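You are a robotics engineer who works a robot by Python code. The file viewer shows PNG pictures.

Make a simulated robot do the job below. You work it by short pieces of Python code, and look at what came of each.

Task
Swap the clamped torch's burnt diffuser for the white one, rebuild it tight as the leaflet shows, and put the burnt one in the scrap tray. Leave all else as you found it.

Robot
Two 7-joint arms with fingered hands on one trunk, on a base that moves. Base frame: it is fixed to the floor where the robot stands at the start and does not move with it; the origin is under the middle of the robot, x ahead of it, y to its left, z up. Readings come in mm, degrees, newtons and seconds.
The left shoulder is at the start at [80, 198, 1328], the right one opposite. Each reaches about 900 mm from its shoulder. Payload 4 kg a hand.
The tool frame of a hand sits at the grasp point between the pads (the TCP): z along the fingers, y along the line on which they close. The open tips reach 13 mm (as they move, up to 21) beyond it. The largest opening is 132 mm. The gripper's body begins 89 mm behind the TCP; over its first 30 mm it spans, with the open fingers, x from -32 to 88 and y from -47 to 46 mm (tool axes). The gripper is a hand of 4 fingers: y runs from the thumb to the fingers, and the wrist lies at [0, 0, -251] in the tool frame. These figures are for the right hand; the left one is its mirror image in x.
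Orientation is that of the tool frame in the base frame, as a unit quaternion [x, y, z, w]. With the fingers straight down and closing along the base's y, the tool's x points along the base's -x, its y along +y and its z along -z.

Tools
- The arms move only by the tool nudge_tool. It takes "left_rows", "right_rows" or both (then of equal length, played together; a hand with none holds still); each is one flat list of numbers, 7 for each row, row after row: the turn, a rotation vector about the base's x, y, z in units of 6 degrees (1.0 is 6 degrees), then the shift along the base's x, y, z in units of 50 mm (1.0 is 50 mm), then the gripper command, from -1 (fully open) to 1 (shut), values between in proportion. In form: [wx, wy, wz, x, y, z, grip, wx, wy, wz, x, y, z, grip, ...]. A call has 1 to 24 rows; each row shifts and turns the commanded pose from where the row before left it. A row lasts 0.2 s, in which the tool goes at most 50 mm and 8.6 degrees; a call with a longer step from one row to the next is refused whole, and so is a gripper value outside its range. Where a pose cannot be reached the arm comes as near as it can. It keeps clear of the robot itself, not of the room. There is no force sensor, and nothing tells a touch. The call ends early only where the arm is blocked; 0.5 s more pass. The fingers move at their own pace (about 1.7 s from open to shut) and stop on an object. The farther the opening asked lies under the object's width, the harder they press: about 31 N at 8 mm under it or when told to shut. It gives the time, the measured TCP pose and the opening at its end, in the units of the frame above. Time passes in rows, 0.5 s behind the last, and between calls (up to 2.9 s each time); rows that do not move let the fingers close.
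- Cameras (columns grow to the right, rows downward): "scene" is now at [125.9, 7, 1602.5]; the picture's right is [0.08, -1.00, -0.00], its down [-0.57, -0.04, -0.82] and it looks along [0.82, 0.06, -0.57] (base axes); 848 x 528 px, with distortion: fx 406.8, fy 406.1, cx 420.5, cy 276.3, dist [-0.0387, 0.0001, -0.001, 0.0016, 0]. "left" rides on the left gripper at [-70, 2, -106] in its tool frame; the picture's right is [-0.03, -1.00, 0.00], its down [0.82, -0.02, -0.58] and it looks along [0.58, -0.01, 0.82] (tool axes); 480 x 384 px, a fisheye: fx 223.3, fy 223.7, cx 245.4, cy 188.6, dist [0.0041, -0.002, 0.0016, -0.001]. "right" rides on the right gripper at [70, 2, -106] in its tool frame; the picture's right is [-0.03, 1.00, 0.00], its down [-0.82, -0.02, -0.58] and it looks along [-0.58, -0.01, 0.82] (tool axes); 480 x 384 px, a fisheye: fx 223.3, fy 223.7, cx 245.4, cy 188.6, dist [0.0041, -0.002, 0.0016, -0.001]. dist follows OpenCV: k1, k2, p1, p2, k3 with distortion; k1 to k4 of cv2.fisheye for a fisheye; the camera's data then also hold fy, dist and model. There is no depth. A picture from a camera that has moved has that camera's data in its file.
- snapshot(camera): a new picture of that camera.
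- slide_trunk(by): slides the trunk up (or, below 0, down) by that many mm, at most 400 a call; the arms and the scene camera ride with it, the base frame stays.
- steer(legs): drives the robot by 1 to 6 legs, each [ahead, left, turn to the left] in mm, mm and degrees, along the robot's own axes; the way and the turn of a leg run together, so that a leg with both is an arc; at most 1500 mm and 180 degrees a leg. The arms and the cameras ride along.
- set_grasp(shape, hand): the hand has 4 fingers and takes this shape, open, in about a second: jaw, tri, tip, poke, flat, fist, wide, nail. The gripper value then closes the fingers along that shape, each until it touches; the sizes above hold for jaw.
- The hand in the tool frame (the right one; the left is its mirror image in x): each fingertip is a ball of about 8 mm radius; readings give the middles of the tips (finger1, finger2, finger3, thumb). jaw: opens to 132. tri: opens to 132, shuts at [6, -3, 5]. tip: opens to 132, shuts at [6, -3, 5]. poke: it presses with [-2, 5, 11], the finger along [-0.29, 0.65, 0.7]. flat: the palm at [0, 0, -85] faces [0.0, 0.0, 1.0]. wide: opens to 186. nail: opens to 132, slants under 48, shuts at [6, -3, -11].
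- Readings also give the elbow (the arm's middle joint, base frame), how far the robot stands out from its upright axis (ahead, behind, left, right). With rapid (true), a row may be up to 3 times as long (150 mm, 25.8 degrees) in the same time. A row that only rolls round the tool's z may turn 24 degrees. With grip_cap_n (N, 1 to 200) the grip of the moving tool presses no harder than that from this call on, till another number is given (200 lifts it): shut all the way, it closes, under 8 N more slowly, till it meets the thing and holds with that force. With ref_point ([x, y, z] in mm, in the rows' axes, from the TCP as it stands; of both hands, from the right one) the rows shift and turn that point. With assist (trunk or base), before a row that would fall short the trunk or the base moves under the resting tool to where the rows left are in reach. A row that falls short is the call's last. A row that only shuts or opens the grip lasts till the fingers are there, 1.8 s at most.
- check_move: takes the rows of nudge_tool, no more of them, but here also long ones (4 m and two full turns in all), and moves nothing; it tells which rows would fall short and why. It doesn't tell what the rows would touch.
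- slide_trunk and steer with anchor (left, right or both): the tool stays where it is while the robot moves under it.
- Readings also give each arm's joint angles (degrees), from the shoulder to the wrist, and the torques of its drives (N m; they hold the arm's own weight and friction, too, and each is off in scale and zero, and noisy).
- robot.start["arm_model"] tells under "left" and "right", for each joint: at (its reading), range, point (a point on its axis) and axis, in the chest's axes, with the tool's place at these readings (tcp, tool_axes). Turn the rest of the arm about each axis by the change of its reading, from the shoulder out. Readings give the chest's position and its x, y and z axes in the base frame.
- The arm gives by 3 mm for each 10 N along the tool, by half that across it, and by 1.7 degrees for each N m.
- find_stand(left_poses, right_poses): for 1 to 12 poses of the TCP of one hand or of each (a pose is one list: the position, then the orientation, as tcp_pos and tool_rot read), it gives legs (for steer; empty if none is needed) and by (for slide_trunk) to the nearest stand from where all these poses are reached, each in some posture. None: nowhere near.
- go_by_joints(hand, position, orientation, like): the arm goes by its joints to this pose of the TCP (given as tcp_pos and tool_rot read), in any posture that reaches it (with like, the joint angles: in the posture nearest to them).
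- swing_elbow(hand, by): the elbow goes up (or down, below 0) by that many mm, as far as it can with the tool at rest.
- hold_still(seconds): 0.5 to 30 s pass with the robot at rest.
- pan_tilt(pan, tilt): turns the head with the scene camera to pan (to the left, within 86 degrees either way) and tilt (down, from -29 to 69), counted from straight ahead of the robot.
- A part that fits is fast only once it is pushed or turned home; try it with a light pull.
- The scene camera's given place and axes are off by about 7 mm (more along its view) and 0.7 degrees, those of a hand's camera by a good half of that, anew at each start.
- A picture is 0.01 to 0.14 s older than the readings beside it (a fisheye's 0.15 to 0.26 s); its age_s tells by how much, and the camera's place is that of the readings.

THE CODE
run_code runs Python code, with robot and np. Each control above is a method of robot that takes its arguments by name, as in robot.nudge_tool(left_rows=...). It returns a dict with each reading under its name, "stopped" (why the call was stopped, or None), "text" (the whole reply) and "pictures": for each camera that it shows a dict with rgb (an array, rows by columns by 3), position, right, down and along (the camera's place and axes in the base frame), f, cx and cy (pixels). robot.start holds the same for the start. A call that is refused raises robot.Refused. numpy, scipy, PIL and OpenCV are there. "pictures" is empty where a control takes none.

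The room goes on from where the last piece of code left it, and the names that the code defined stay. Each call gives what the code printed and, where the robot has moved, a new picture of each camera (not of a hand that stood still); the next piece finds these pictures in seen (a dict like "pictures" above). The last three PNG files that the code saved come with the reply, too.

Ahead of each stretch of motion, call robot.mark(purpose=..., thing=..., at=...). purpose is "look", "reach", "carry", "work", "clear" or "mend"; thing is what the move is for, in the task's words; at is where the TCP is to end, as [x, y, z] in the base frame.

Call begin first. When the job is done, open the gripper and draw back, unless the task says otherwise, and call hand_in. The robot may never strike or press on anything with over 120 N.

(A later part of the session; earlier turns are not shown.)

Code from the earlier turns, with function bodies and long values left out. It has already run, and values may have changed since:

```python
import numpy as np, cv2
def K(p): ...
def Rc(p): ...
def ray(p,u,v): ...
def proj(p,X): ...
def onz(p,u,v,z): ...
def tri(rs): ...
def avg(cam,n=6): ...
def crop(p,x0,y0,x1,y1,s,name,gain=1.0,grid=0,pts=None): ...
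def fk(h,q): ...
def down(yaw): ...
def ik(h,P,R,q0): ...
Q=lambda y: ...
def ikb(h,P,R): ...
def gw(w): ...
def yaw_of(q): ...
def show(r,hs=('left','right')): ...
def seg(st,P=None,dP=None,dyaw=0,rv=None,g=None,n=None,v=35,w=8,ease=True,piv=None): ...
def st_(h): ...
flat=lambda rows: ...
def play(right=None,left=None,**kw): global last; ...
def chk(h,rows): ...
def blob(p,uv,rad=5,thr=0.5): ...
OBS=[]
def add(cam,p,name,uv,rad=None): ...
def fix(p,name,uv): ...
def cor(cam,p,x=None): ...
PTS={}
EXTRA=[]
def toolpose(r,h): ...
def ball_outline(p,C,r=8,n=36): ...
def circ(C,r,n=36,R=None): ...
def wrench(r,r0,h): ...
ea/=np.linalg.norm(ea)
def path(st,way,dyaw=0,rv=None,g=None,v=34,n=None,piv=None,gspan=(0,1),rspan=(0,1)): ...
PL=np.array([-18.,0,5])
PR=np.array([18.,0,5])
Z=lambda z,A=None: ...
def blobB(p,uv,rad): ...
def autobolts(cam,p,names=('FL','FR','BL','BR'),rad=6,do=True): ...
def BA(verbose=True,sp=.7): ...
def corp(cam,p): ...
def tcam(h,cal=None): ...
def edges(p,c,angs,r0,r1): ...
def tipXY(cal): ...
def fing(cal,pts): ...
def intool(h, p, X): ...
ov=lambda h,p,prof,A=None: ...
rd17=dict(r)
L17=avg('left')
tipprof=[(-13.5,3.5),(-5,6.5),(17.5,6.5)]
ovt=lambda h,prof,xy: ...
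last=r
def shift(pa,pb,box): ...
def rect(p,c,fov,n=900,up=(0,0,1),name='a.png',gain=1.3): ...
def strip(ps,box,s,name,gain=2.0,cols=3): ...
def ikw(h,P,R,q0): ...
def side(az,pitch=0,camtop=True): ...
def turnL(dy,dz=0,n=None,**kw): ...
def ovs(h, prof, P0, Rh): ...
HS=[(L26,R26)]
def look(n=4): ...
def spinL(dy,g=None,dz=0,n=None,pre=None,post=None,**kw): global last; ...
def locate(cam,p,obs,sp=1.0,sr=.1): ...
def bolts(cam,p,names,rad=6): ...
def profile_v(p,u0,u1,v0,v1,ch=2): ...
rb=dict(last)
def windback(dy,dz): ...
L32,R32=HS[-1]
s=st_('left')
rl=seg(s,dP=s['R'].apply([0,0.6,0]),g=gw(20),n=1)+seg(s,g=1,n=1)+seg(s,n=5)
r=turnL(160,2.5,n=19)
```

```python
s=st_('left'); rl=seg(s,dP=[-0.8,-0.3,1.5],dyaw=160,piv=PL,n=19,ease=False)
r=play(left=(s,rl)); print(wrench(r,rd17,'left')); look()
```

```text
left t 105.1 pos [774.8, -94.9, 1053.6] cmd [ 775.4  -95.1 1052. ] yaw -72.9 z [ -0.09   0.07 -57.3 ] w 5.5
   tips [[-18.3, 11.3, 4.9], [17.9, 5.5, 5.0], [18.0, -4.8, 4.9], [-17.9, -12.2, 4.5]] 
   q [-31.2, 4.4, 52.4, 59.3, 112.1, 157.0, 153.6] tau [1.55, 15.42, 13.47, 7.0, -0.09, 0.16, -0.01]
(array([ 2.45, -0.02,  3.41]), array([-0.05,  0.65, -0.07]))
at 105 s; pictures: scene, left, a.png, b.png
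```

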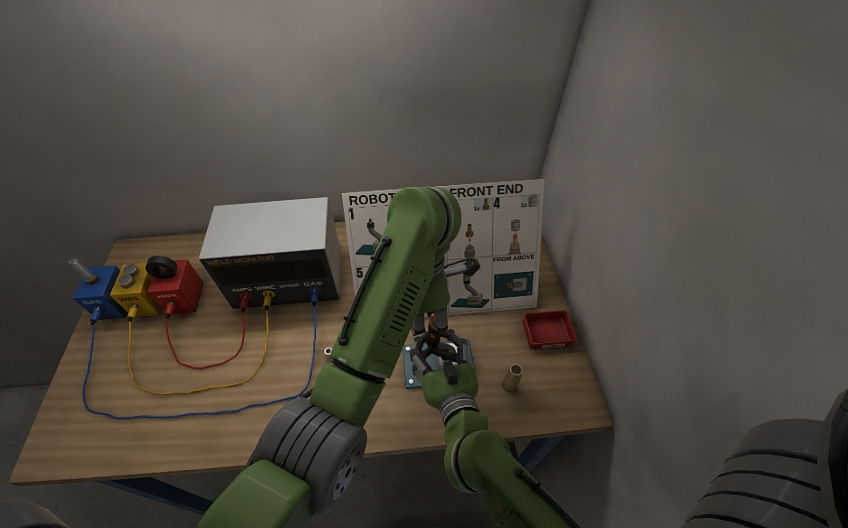

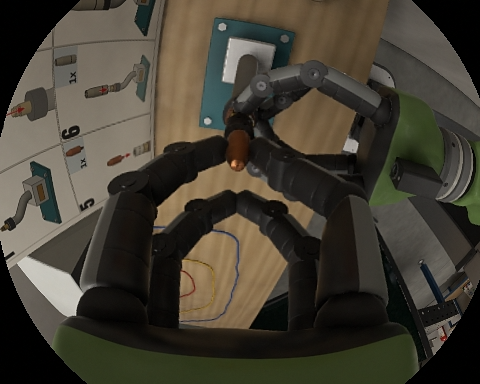

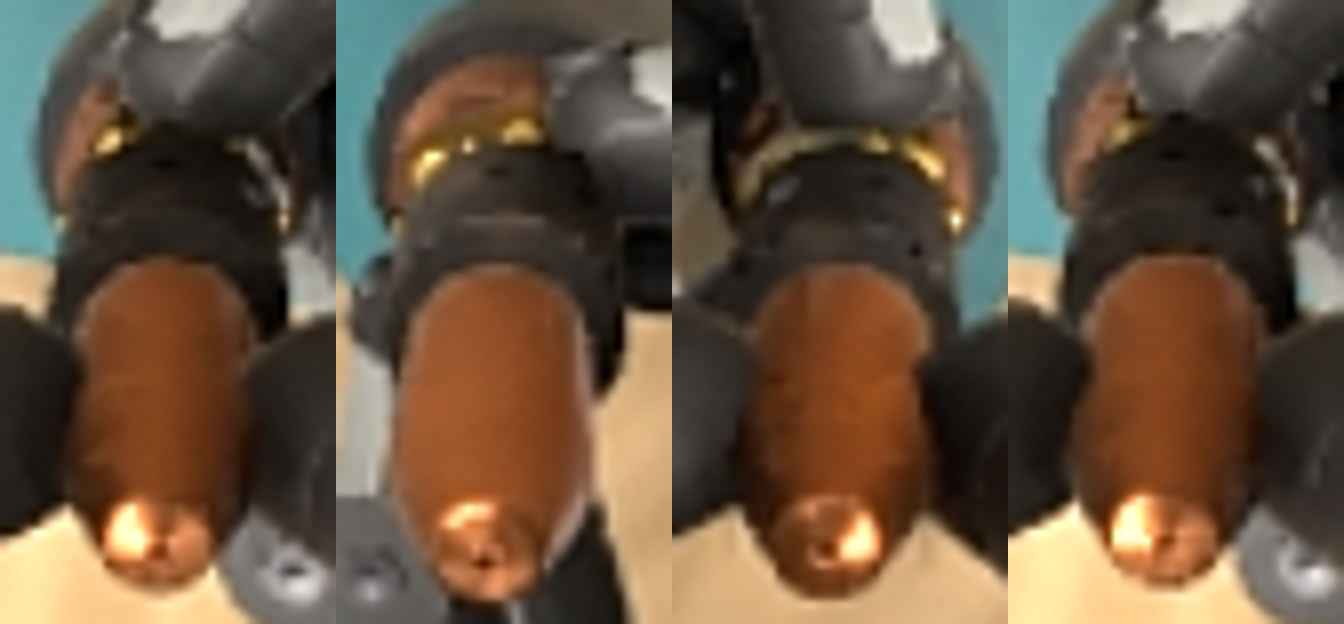

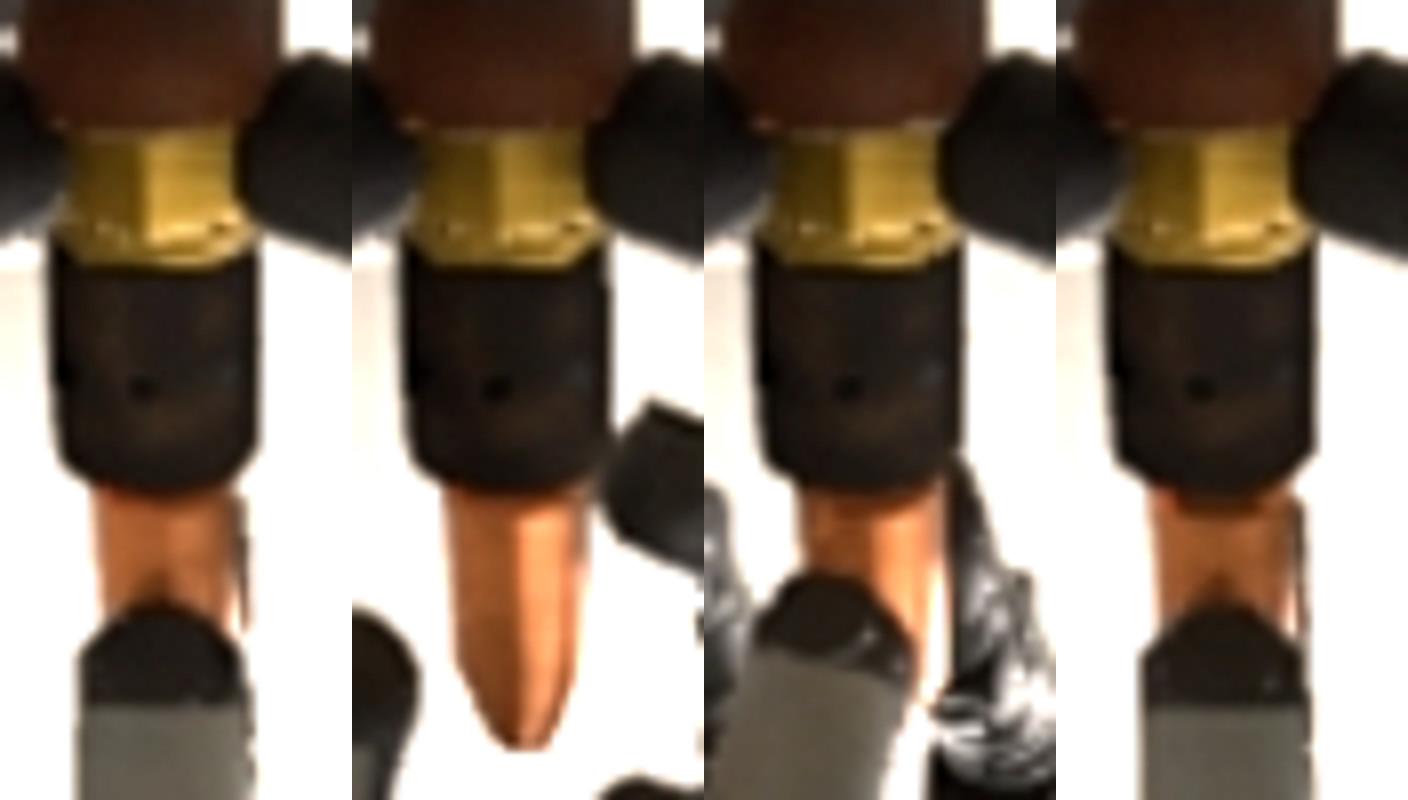

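```python
robot.mark(purpose="work",thing="contact tip",at=[766,-102,1049])
r=windback(-320,-3.2); look(); L34,R34=HS[-1]
crop(L34,195,100,285,190,12,'c.png',1.3,10,ovt('left',tipprof,(-18,0)))
print(profile_v(R34,244,247,268,279))
```

```text
left t 110.3 pos [764.3, -103.1, 1051.3] cmd [ 765.6 -102.5 1048.8] yaw -33.1 z [ -0.07  -0.22 -57.3 ] w 29.7
   tips [[-18.2, 22.9, 4.8], [18.1, 22.8, 5.7], [18.4, -23.1, 4.4], [-17.5, -22.8, 5.0]] 
   q [-32.4, -7.0, 86.7, 23.8, 133.2, 130.2, -144.8] tau [0.86, 11.71, 12.63, 6.29, 0.0, 0.03, 0.05]
274.52
at 110 s; pictures: scene, left, a.png, b.png, c.png
```

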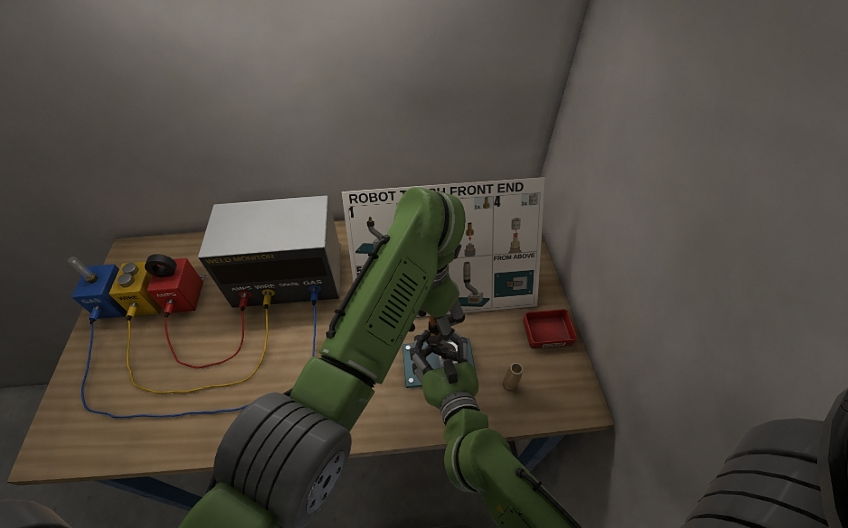

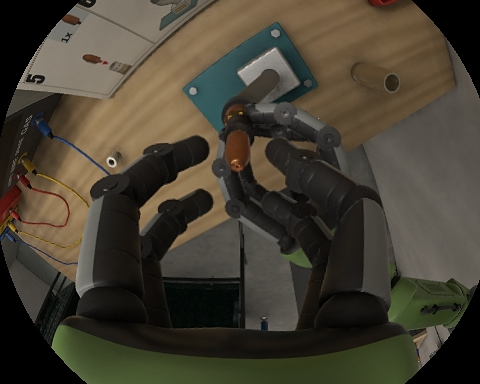

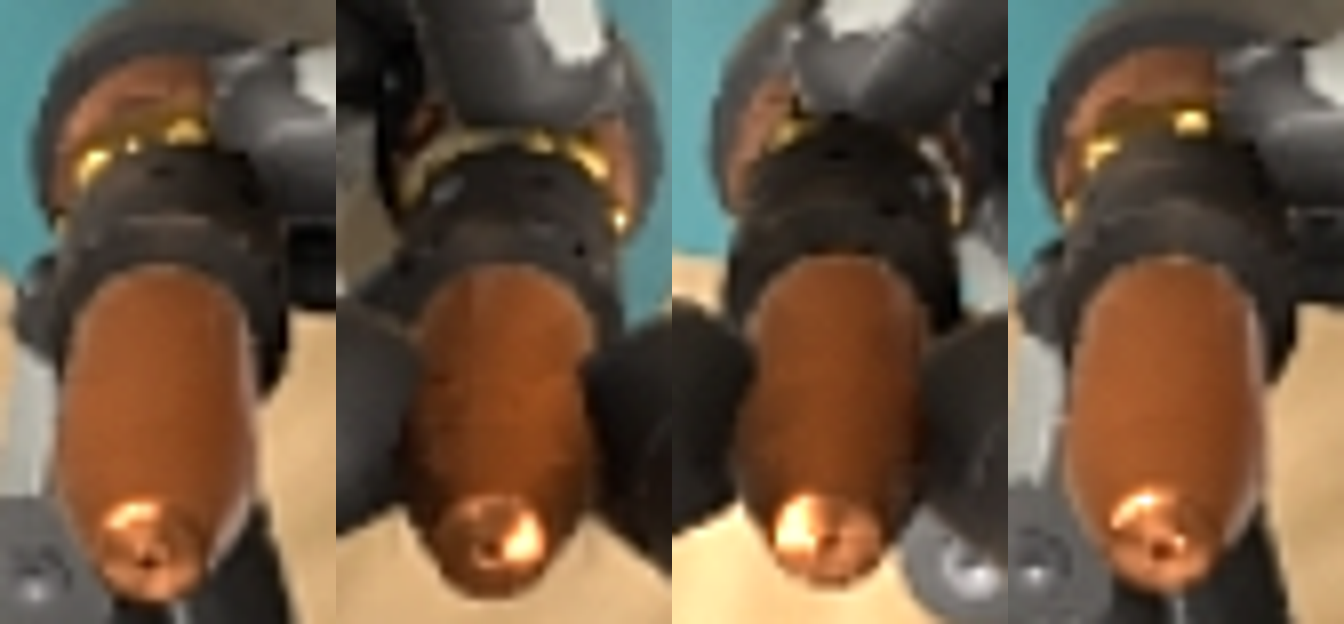

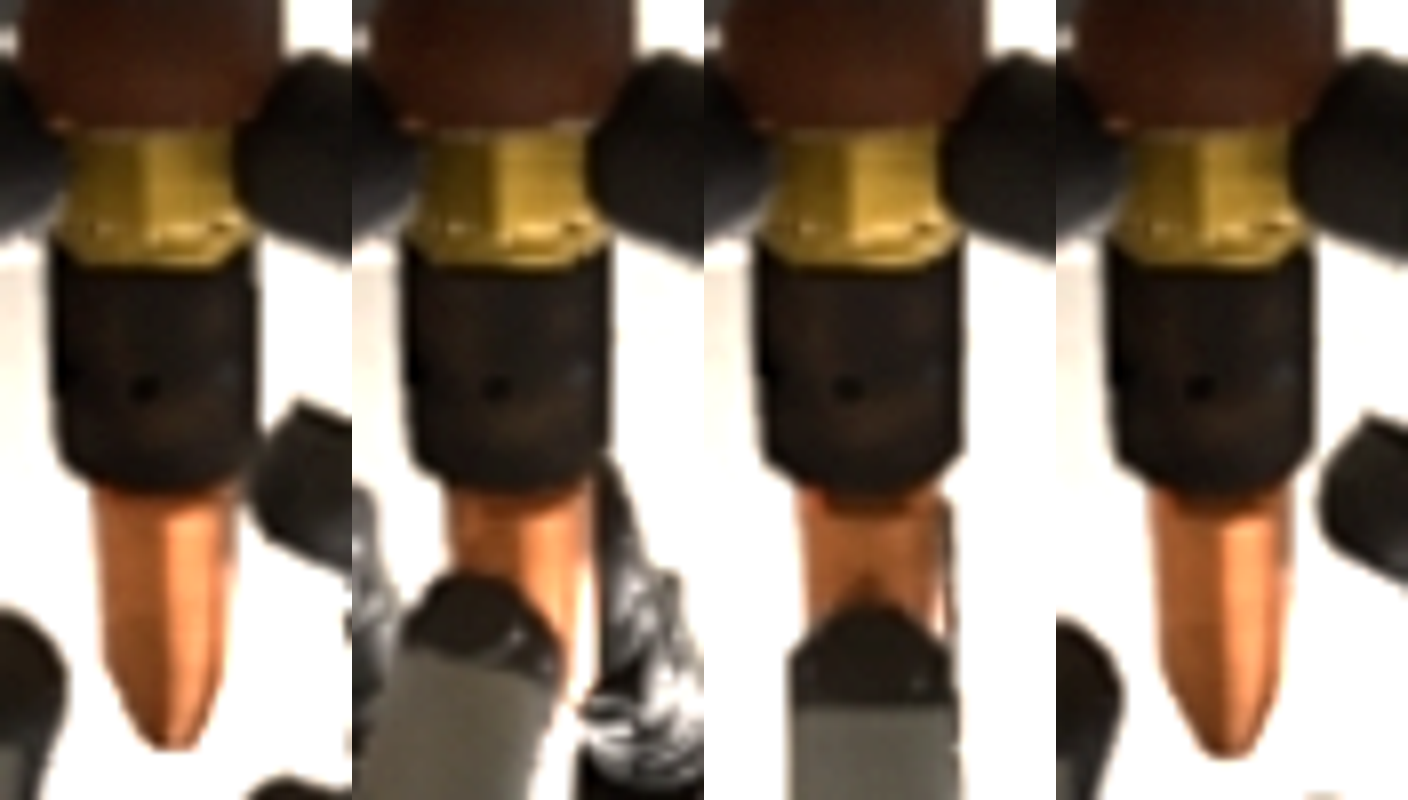

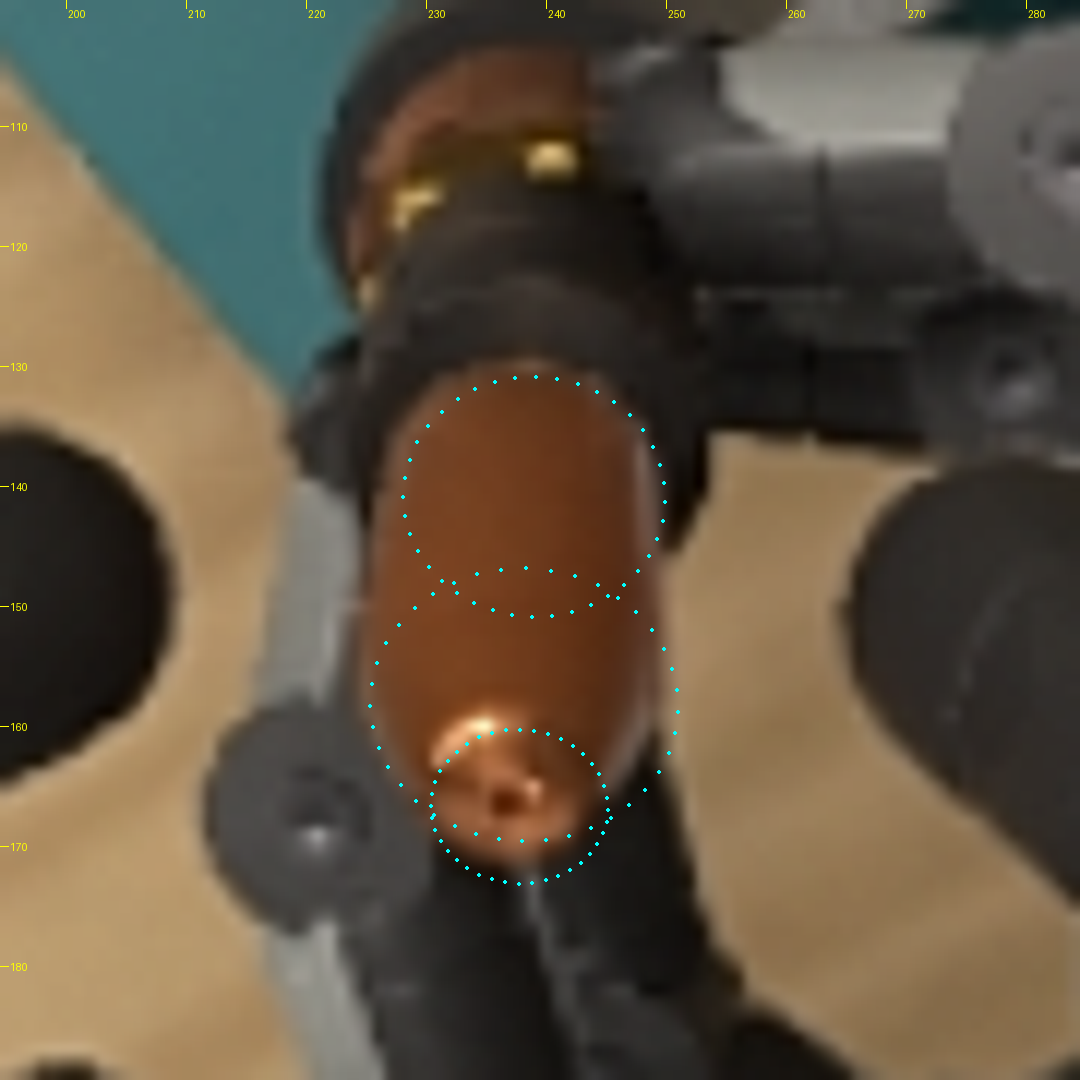

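```python
s=st_('left'); rl=seg(s,dP=s['R'].apply([-0.3,0.4,0]),g=gw(20),n=1)+seg(s,g=1,n=1)+seg(s,n=5)
robot.mark(purpose="work",thing="contact tip",at=[775,-95,1053])
r=play(left=(s,rl),grip_cap_n=15); rd35=dict(r)
s=st_('left'); rl=seg(s,dP=[-0.5,0,2.8],dyaw=160,piv=PL,n=19,ease=False)
r=play(left=(s,rl)); print(wrench(r,rd17,'left')); look()
```

```text
left t 112.4 pos [764.1, -101.6, 1051.8] cmd [ 766.  -102.3 1048.8] yaw -33.0 z [ -0.32  -0.26 -57.3 ] w 4.9
   tips [[-18.7, 10.6, 4.3], [18.4, 5.6, 5.0], [18.4, -5.8, 5.1], [-17.3, -12.4, 5.0]] 
   q [-32.4, -6.8, 86.5, 23.7, 133.2, 130.1, -144.6] tau [1.4, 12.93, 12.81, 6.89, -0.17, 0.01, 0.07]
left t 116.7 pos [790.4, -126.6, 1053.3] cmd [ 791.4 -126.5 1051.6] yaw 127.0 z [  0.05  -0.15 -57.3 ] w 4.3
   tips [[-18.7, 10.6, 4.3], [18.4, 5.6, 5.0], [18.0, -5.9, 4.2], [-17.3, -12.4, 5.0]] 
   q [-33.8, 10.2, 52.2, 50.8, 119.3, 148.9, 3.0] tau [2.2, 14.6, 13.36, 6.95, -0.51, 0.16, 0.05]
(array([-0.17,  2.76,  4.57]), array([ 0.01,  0.49, -0.02]))
at 117 s; pictures: scene, left, a.png, b.png
```

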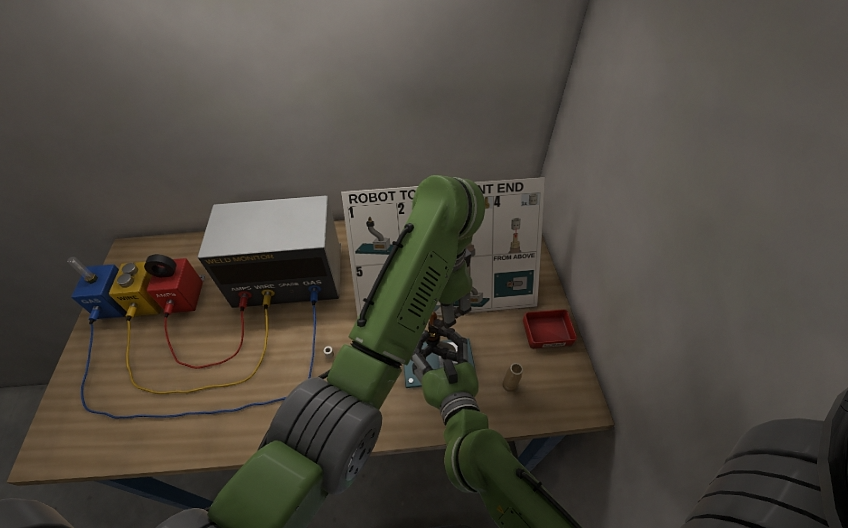

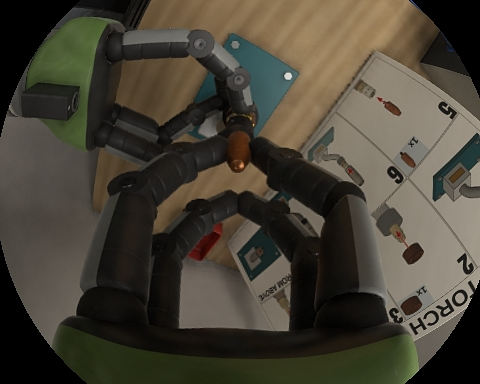

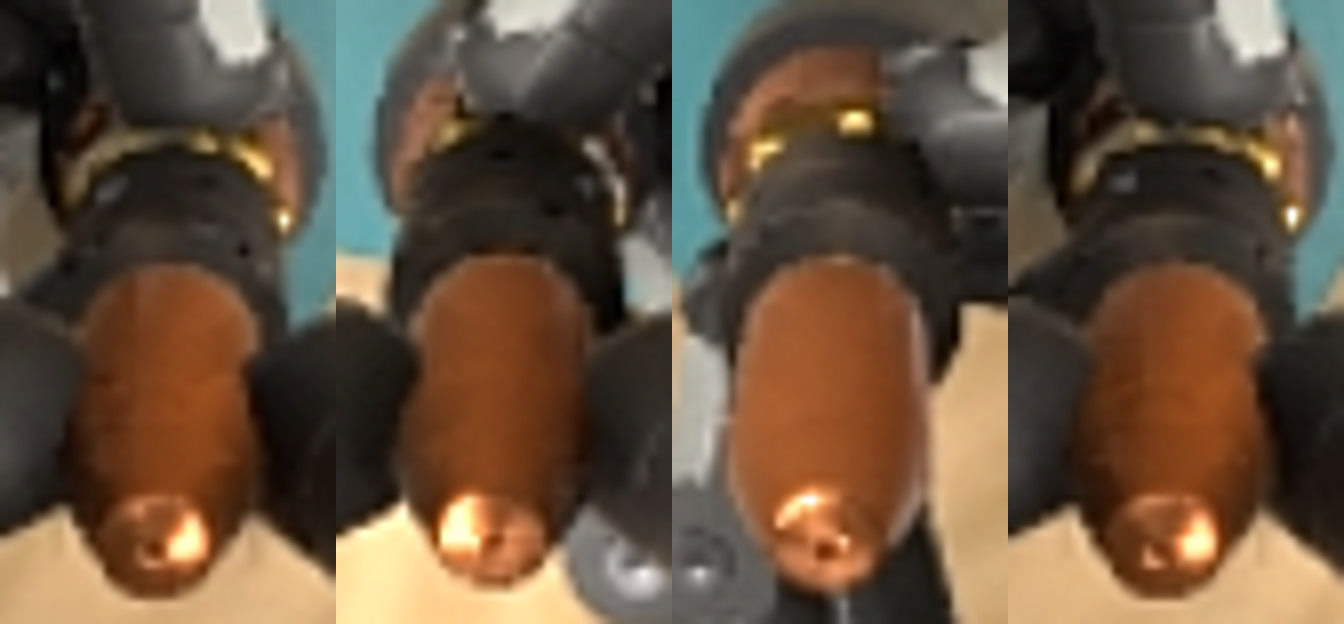

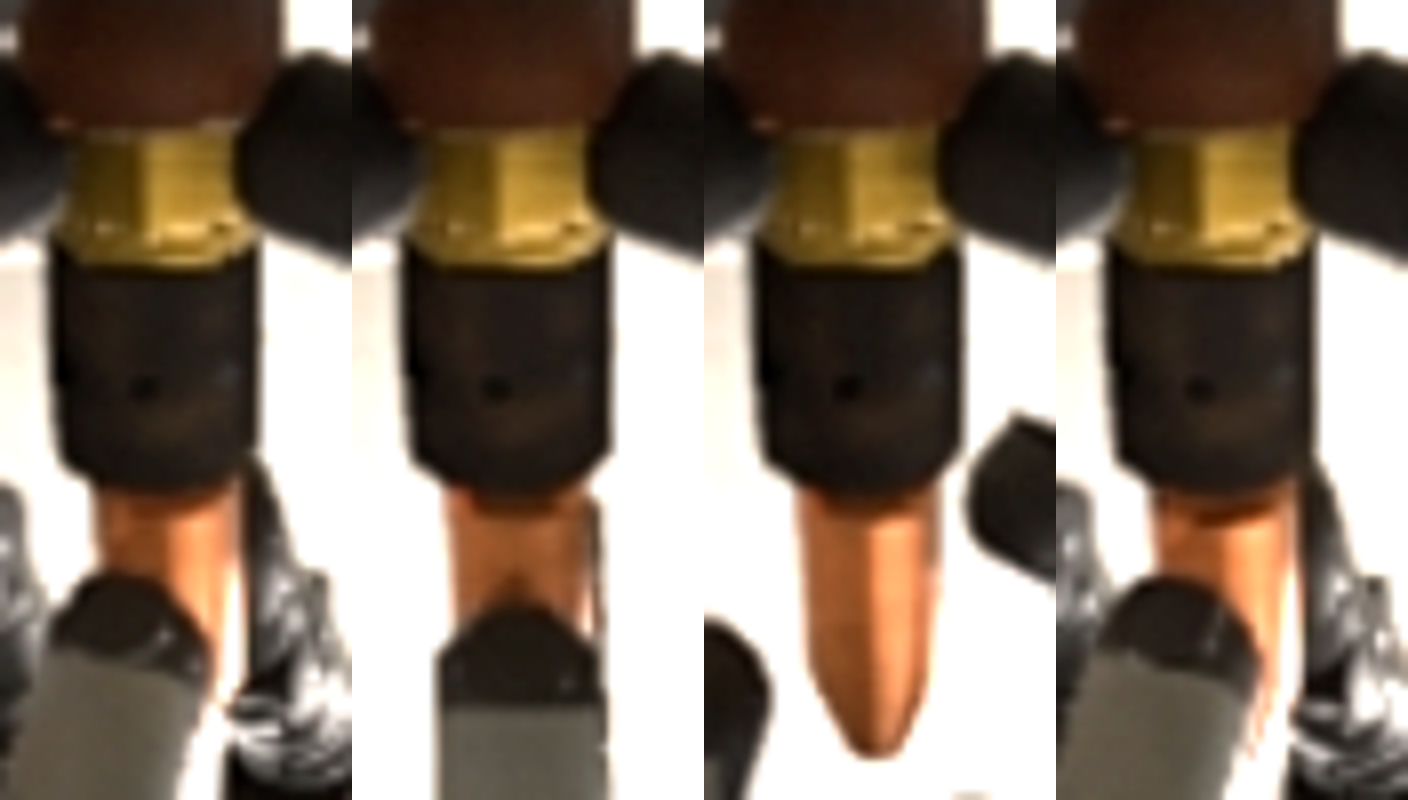

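```python
s=st_('left'); rl=seg(s,dP=[0,0,1.5],dyaw=160,piv=PL,n=19,ease=False)
r=play(left=(s,rl)); print(wrench(r,rd17,'left')); look()
```

```text
left t 121.0 pos [773.2, -94.5, 1057.0] cmd [ 775.4  -94.9 1053.1] yaw -73.3 z [ -0.07  -0.09 -57.3 ] w 4.5
   tips [[-18.2, 11.6, 4.9], [18.4, 5.6, 5.0], [18.0, -5.9, 4.2], [-17.3, -12.4, 5.0]] 
   q [-31.2, 5.1, 50.7, 61.3, 109.7, 159.7, 150.7] tau [0.78, 13.36, 11.63, 5.93, -0.15, 0.18, 0.0]
(array([ 1.19, -0.6 , -0.17]), array([ 0.2 ,  0.46, -0.06]))
at 121 s; pictures: scene, left, a.png, b.png
```

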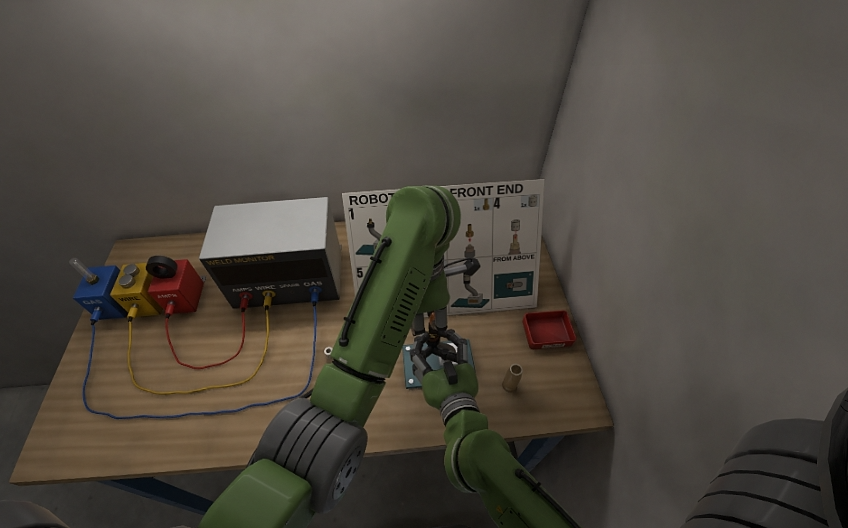

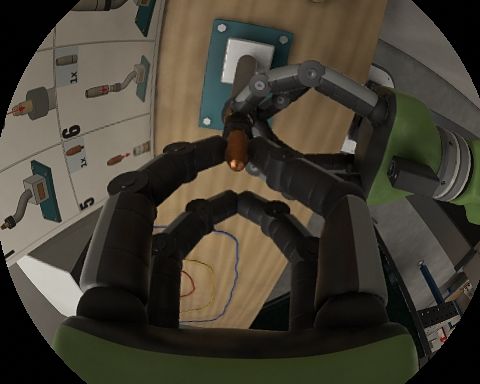

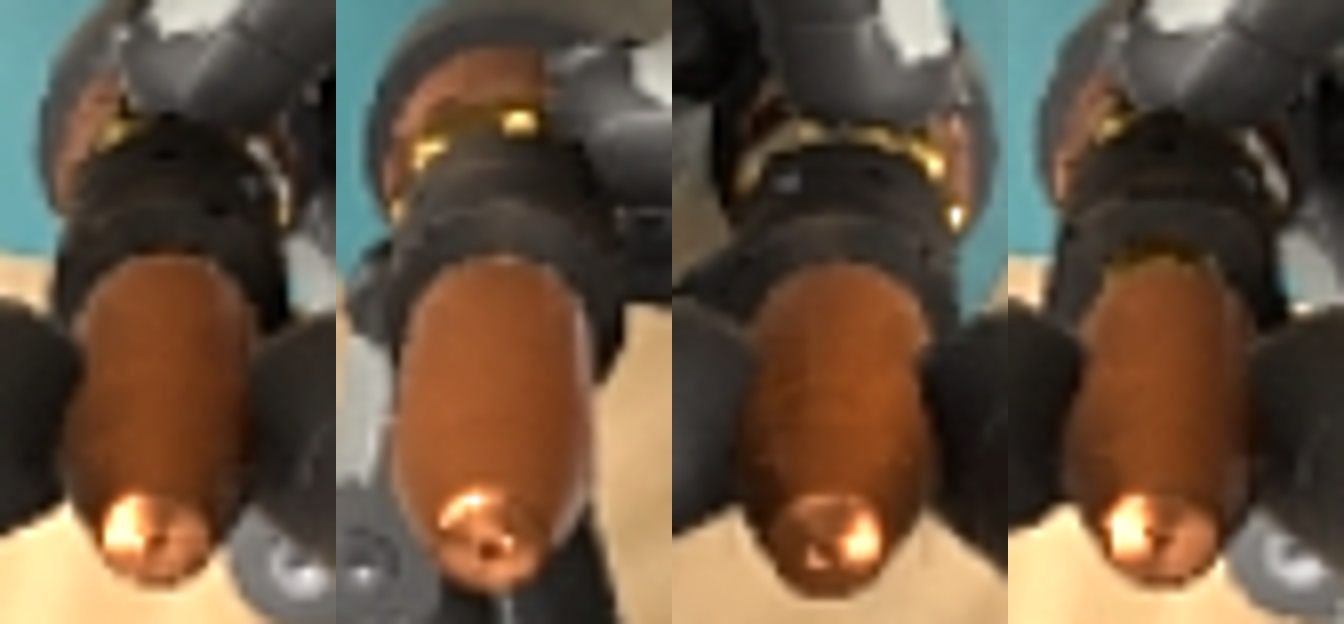

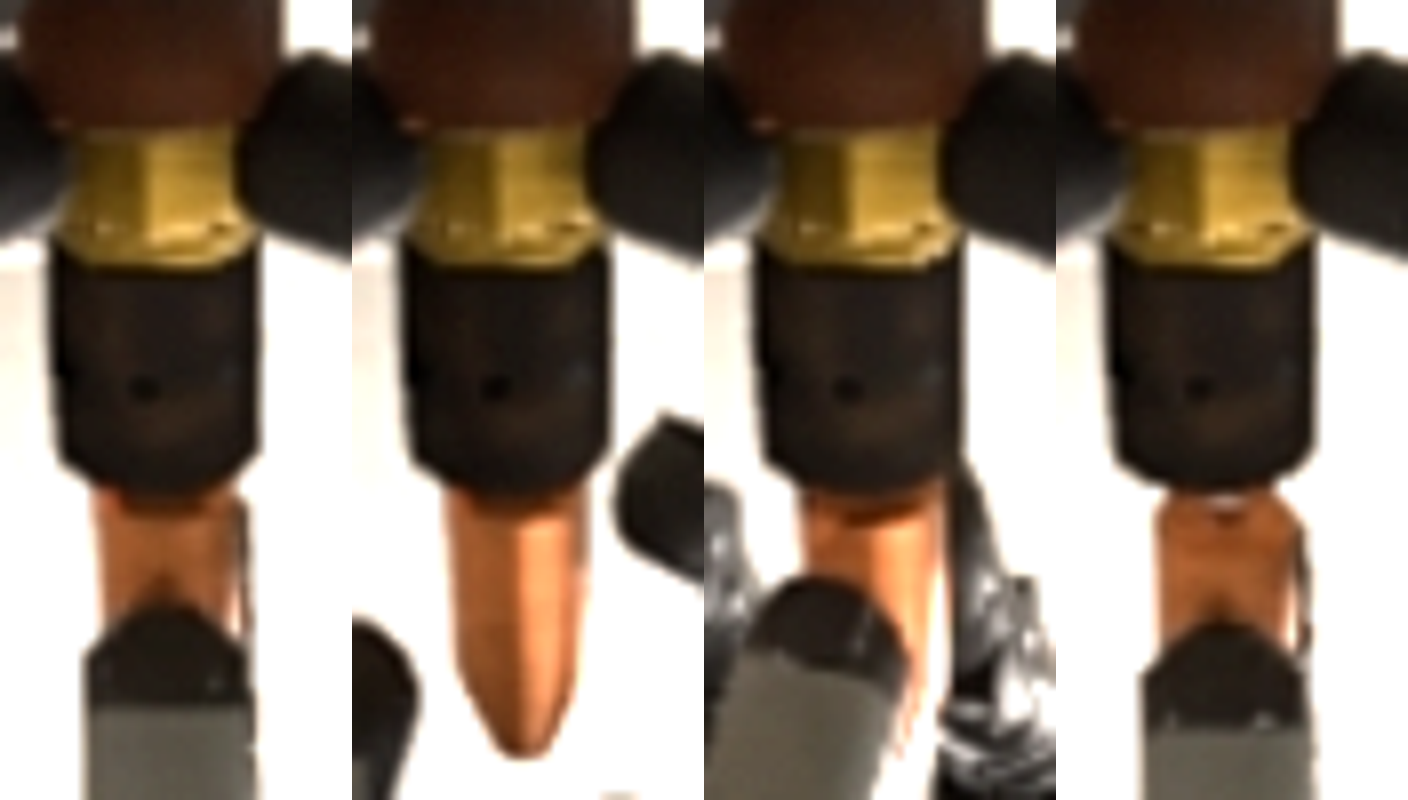

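```python
TIPFREE=st_('left'); L36,R36=HS[-1]; rd36=dict(last)
robot.mark(purpose="carry",thing="contact tip",at=[775,-95,1075])
r=turnL(0,22,n=3); rd37=dict(r)
L37=avg('left'); R37=avg('right')
crop(L37,205,90,275,185,11,'a.png',1.8,10,ovt('left',tipprof,(-18,0)))
crop(R37,215,195,280,300,10,'b.png',1.6,10)
```

```text
left t 121.8 pos [774.1, -95.0, 1077.9] cmd [ 775.4  -94.9 1075.1] yaw -73.4 z [  0.02  -0.16 -57.3 ] w 4.5
   tips [[-18.2, 11.6, 4.9], [18.4, 5.6, 5.0], [18.0, -5.9, 4.2], [-17.3, -12.4, 5.0]] 
   q [-31.2, 2.3, 62.8, 52.4, 108.3, 161.3, 149.1] tau [1.38, 13.5, 11.51, 5.92, -0.13, 0.17, -0.02]
  wrench (array([ 1.71,  0.11, -0.23]), array([-0.  ,  0.56, -0.08]))
at 122 s; pictures: scene, left, a.png, b.png
```

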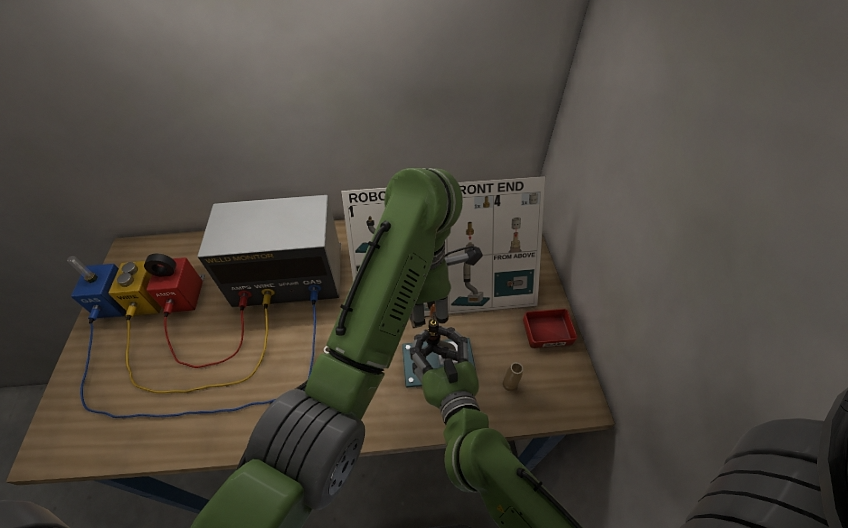

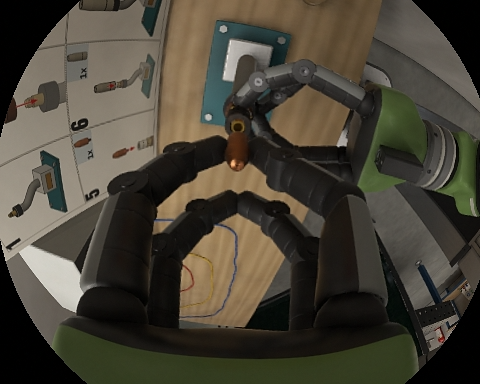

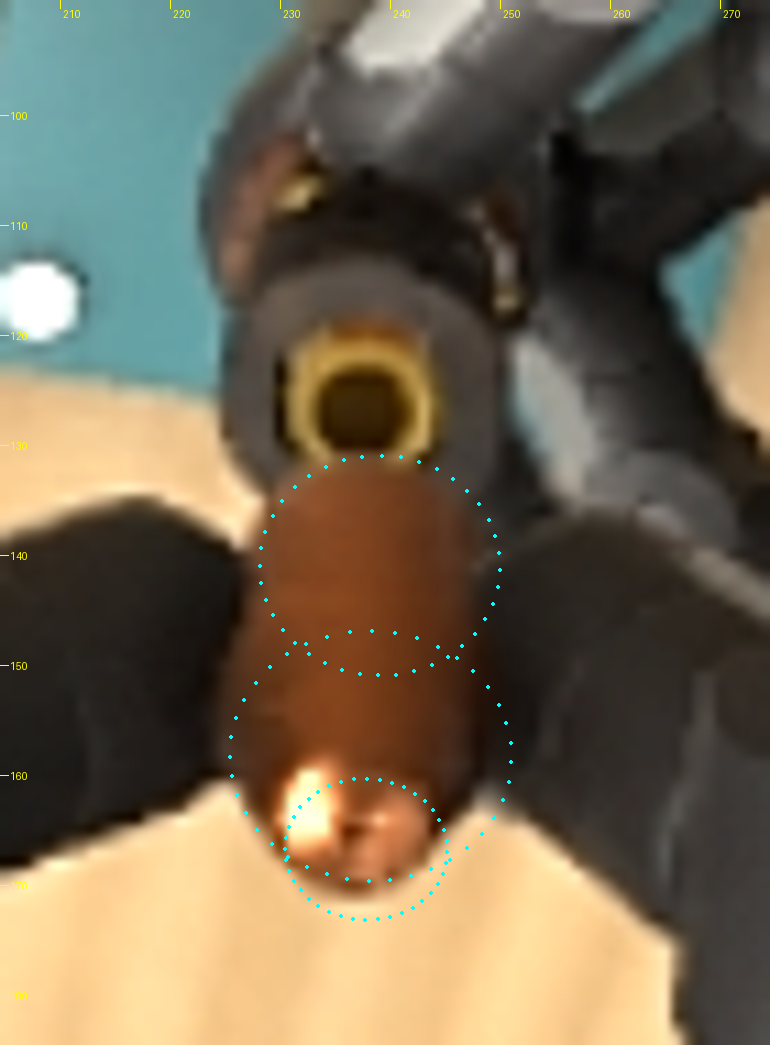

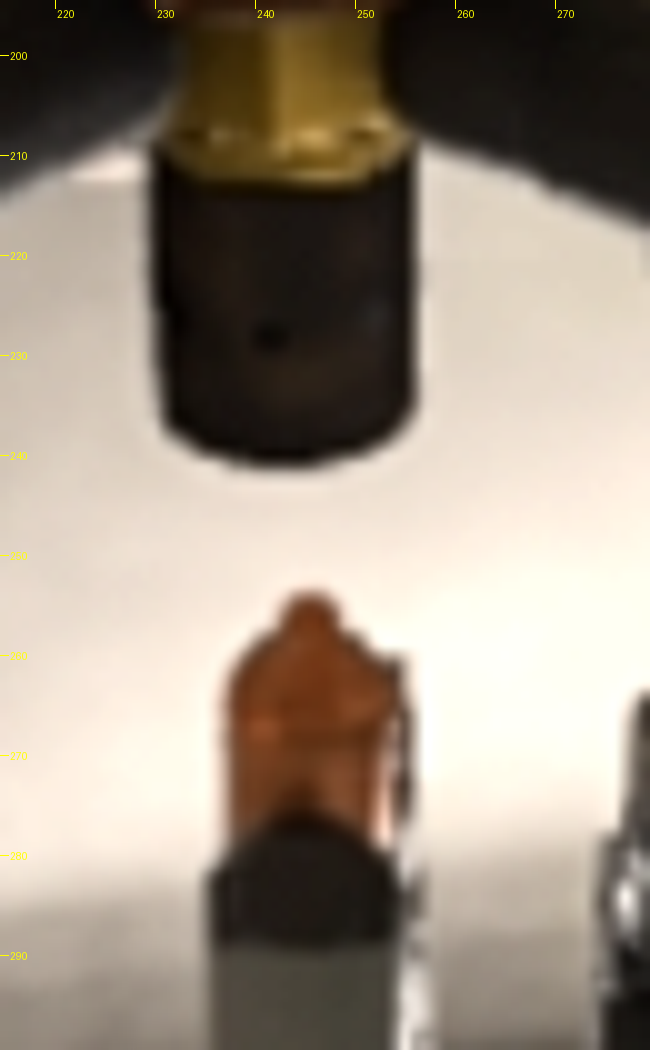

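```python
add('left',L37,'H',(237.3,126.6)); PTS['H']=Z(1030)
RV=down(7)
sl=st_('left'); rl=path(sl,[[765,0,1082],[700,250,1070]],n=13)
sr=st_('right'); rv=np.degrees((RV*sr['R'].inv()).as_rotvec())
rr=seg(sr,g=gw(44),n=4)+path(sr,[Z(1005)-8*ea,Z(1050)],rv=rv,g=gw(36),n=13,piv=PR)
pad=lambda rows,s,n:rows+[[0]*6+[s['g']]]*(n-len(rows))
t=robot.check_move(right_rows=flat(rr),left_rows=flat(pad(rl,sl,len(rr))))['text']; print(t)
if t.startswith('every'):
    robot.mark(purpose="reach",thing="burnt diffuser",at=[float(x) for x in sr['P']])
    r=play(right=(sr,rr),left=(sl,rl)); rd38=dict(r)
    R38=avg('right'); L38=avg('left')
    crop(R38,195,85,295,185,10,'a.png',1.8,10)
    crop(L38,205,90,275,185,11,'b.png',1.5,10,ovt('left',tipprof,(-18,0)))
```

```text
every row is in reach
left fingertips at the last pose, as now bent (base frame): [[716.0, 236.0, 1068.0], [698.0, 268.0, 1068.0], [688.0, 265.0, 1069.0], [693.0, 229.0, 1068.0]]
right fingertips at the last pose, as now bent (base frame): [[779.0, -105.0, 1056.0], [815.0, -98.0, 1054.0], [818.0, -124.0, 1052.0], [780.0, -115.0, 1059.0]]
right t 126.4 pos [797.9, -110.3, 1056.4] cmd [ 798.5 -110.1 1055. ] yaw 7.2 z [  0.11   0.12 -57.3 ] w 36.3
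   tips [[18.1, 26.0, 5.3], [-17.3, 27.3, 4.8], [-17.6, -25.6, 4.9], [18.4, -26.5, 4.8]] 
   q [-18.1, -3.4, 60.4, 61.1, 106.7, 163.0, 34.5] tau [-0.69, 10.71, 16.78, 6.05, -0.08, 0.14, -0.08]
left t 126.4 pos [698.2, 250.1, 1072.6] cmd [ 700.  250. 1070.] yaw -73.4 z [ -0.07  -0.09 -57.3 ] w 4.5
   tips [[-18.1, 11.0, 5.1], [18.4, 5.6, 5.0], [18.0, -5.9, 4.2], [-17.3, -12.4, 5.0]] 
   q [17.2, -27.7, 88.9, 53.9, 114.8, 154.1, 107.2] tau [1.1, 7.87, 12.23, 6.5, -0.05, 0.14, 0.01]
at 126 s; pictures: scene, right, left, a.png, b.png
```

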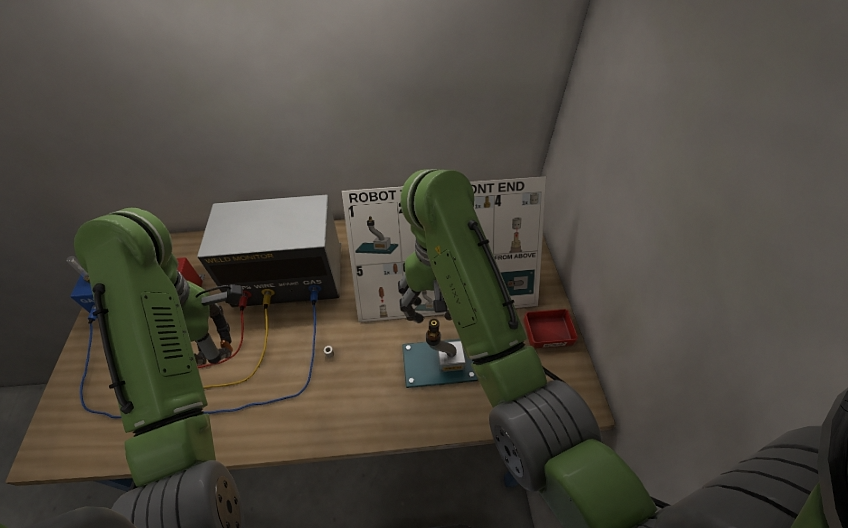

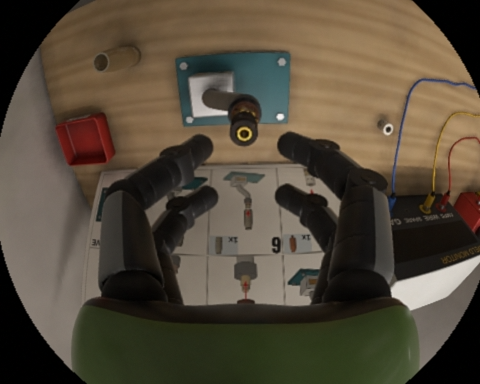

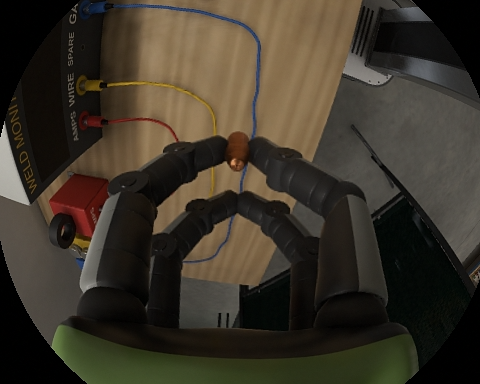

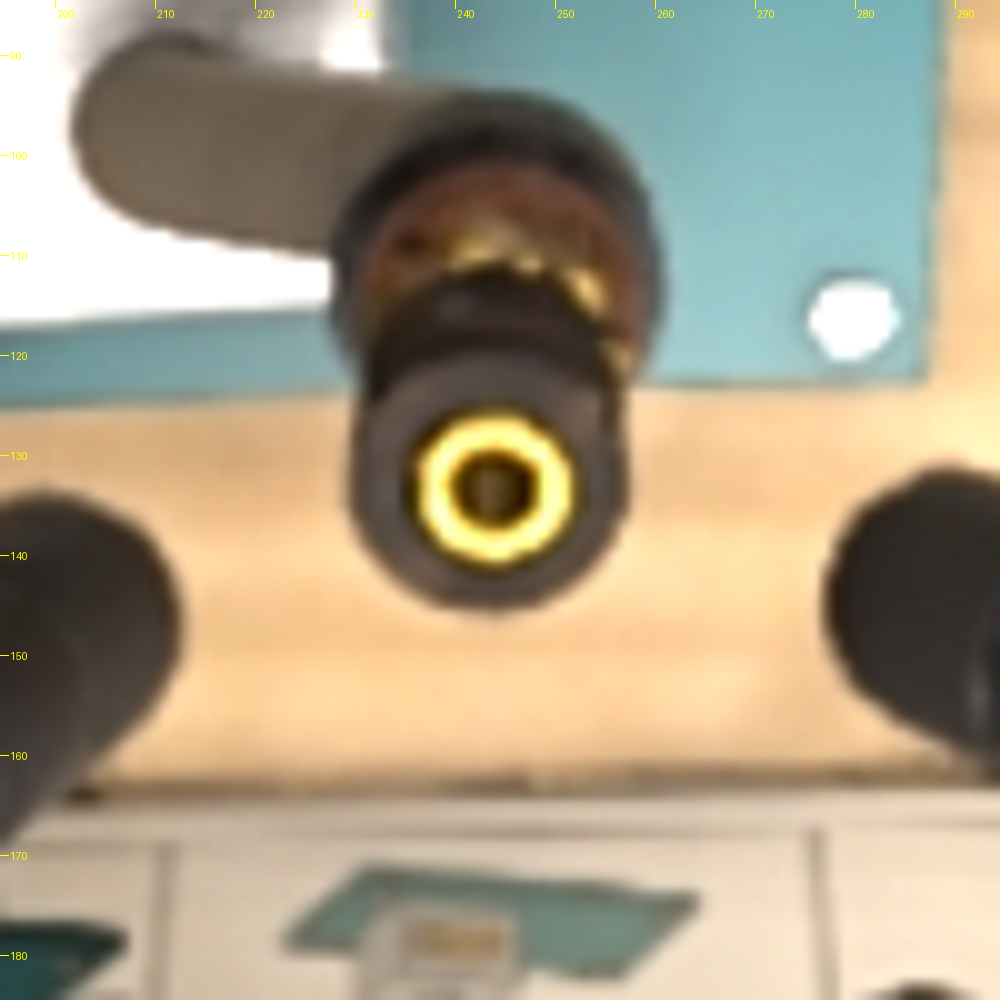

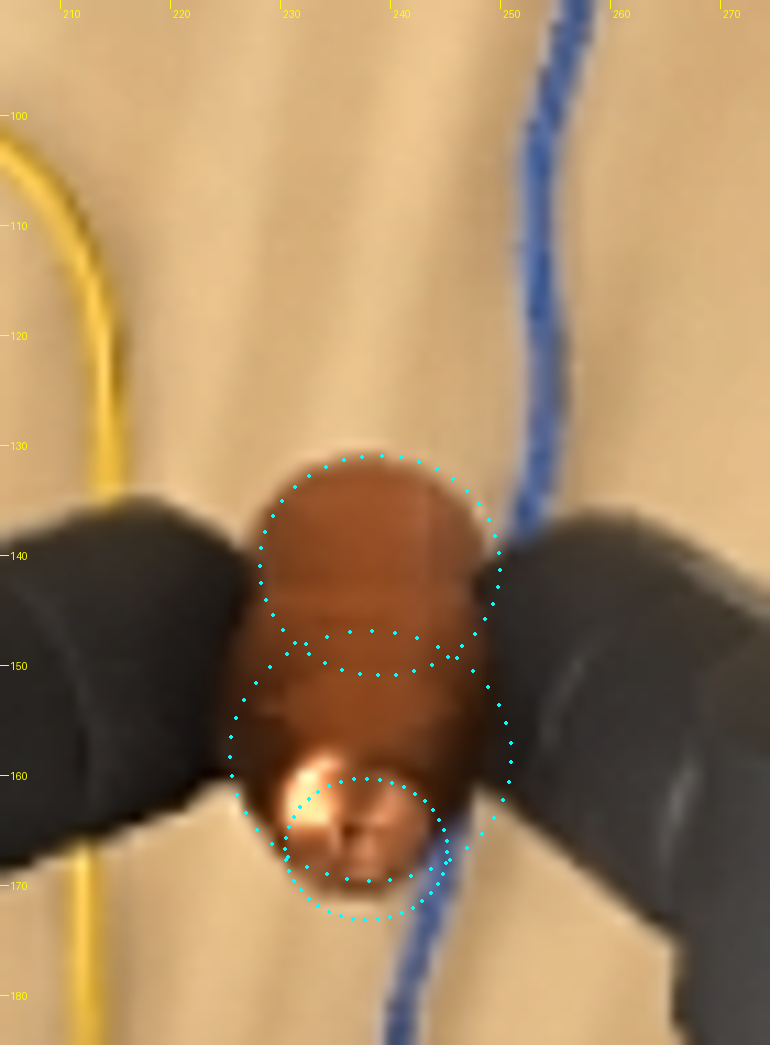

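```python
add('right',R38,'H',(244.0,133.4)); autobolts('right',R38); 
for n,uv in bolts('left',L37,('FL','FR','BL','BR')): pass
autobolts('left',L37,('FL','FR','BL','BR'))
OBS[:]=[o for o in OBS if not(o[1] is L17 and o[2]=='FR')]
def darkblob(p,uv,rad):
    q=dict(p); q['rgb']=255-p['rgb']; return blob(q,uv,rad)
w=darkblob(R38,proj(cor('right',R38),PTS['W']),3); print(w); add('right',R38,'W',w)
EXTRA.append(lambda cal,pts:(pts['T'][:2]-pts['H'][:2])/.25)
BA()
print('H in tool',intool('right',R38,PTS['H']))
crop(R38,45,100,135,180,10,'a.png',1.5,10)
crop(L17,380,45,465,130,10,'b.png',1.5,10)
```

```text
right FL [281.45  60.83] [0.04 0.77]
right FR [183.24  65.07] [-0.23  0.56]
right BL [279.79 115.67] [0.11 0.75]
right BR [189.33 118.73] [0.55 0.05]
left FL [260.67 124.5 ] [-5.28  3.05]
left FR [281.28  39.54] [-0.13  0.39]
left BL [209.17 115.34] [-1.3   1.46]
left BR [223.87  28.29] [-0.94  0.26]
[387.91 129.05]
scene [-3.69  4.62  0.27  1.14  0.28  0.71] [2.06 2.3  2.37 0.17 0.16 0.14]
right [ 0.58  2.25 -5.48 -0.34 -0.03 -0.07] [0.37 0.3  0.54 0.1  0.1  0.09]
left [ 3.14 -0.52  0.4   0.09  0.55  0.02] [0.48 0.36 0.63 0.13 0.11 0.1 ]
BL [812.66 -60.48 872.04] [0.5  0.5  0.72]
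BR [ 828.19 -185.34  871.95] [0.52 0.5  0.72]
FL [737.29 -69.6  872.  ] [0.45 0.46 0.7 ]
FR [ 752.73 -194.98  871.91] [0.46 0.46 0.71]
H [ 780.71 -112.63 1032.36] [0.38 0.4  1.12]
N [ 780.73 -112.54 1064.82] [0.44 0.39 0.66]
T [ 780.67 -112.52 1062.11] [0.35 0.38 0.53]
W [798.27 111.42 880.5 ] [0.66 0.91 1.07]
rms px 0.4199868915611 worst [('left', 'FL', array([ 4.26, -1.71])), ('left', 'FR', array([-0.56,  0.3 ])), ('right', 'BR', array([ 0.04, -0.51]))]
H in tool [17.75 -0.08 24.77]
at 126 s; pictures: a.png, b.png
```

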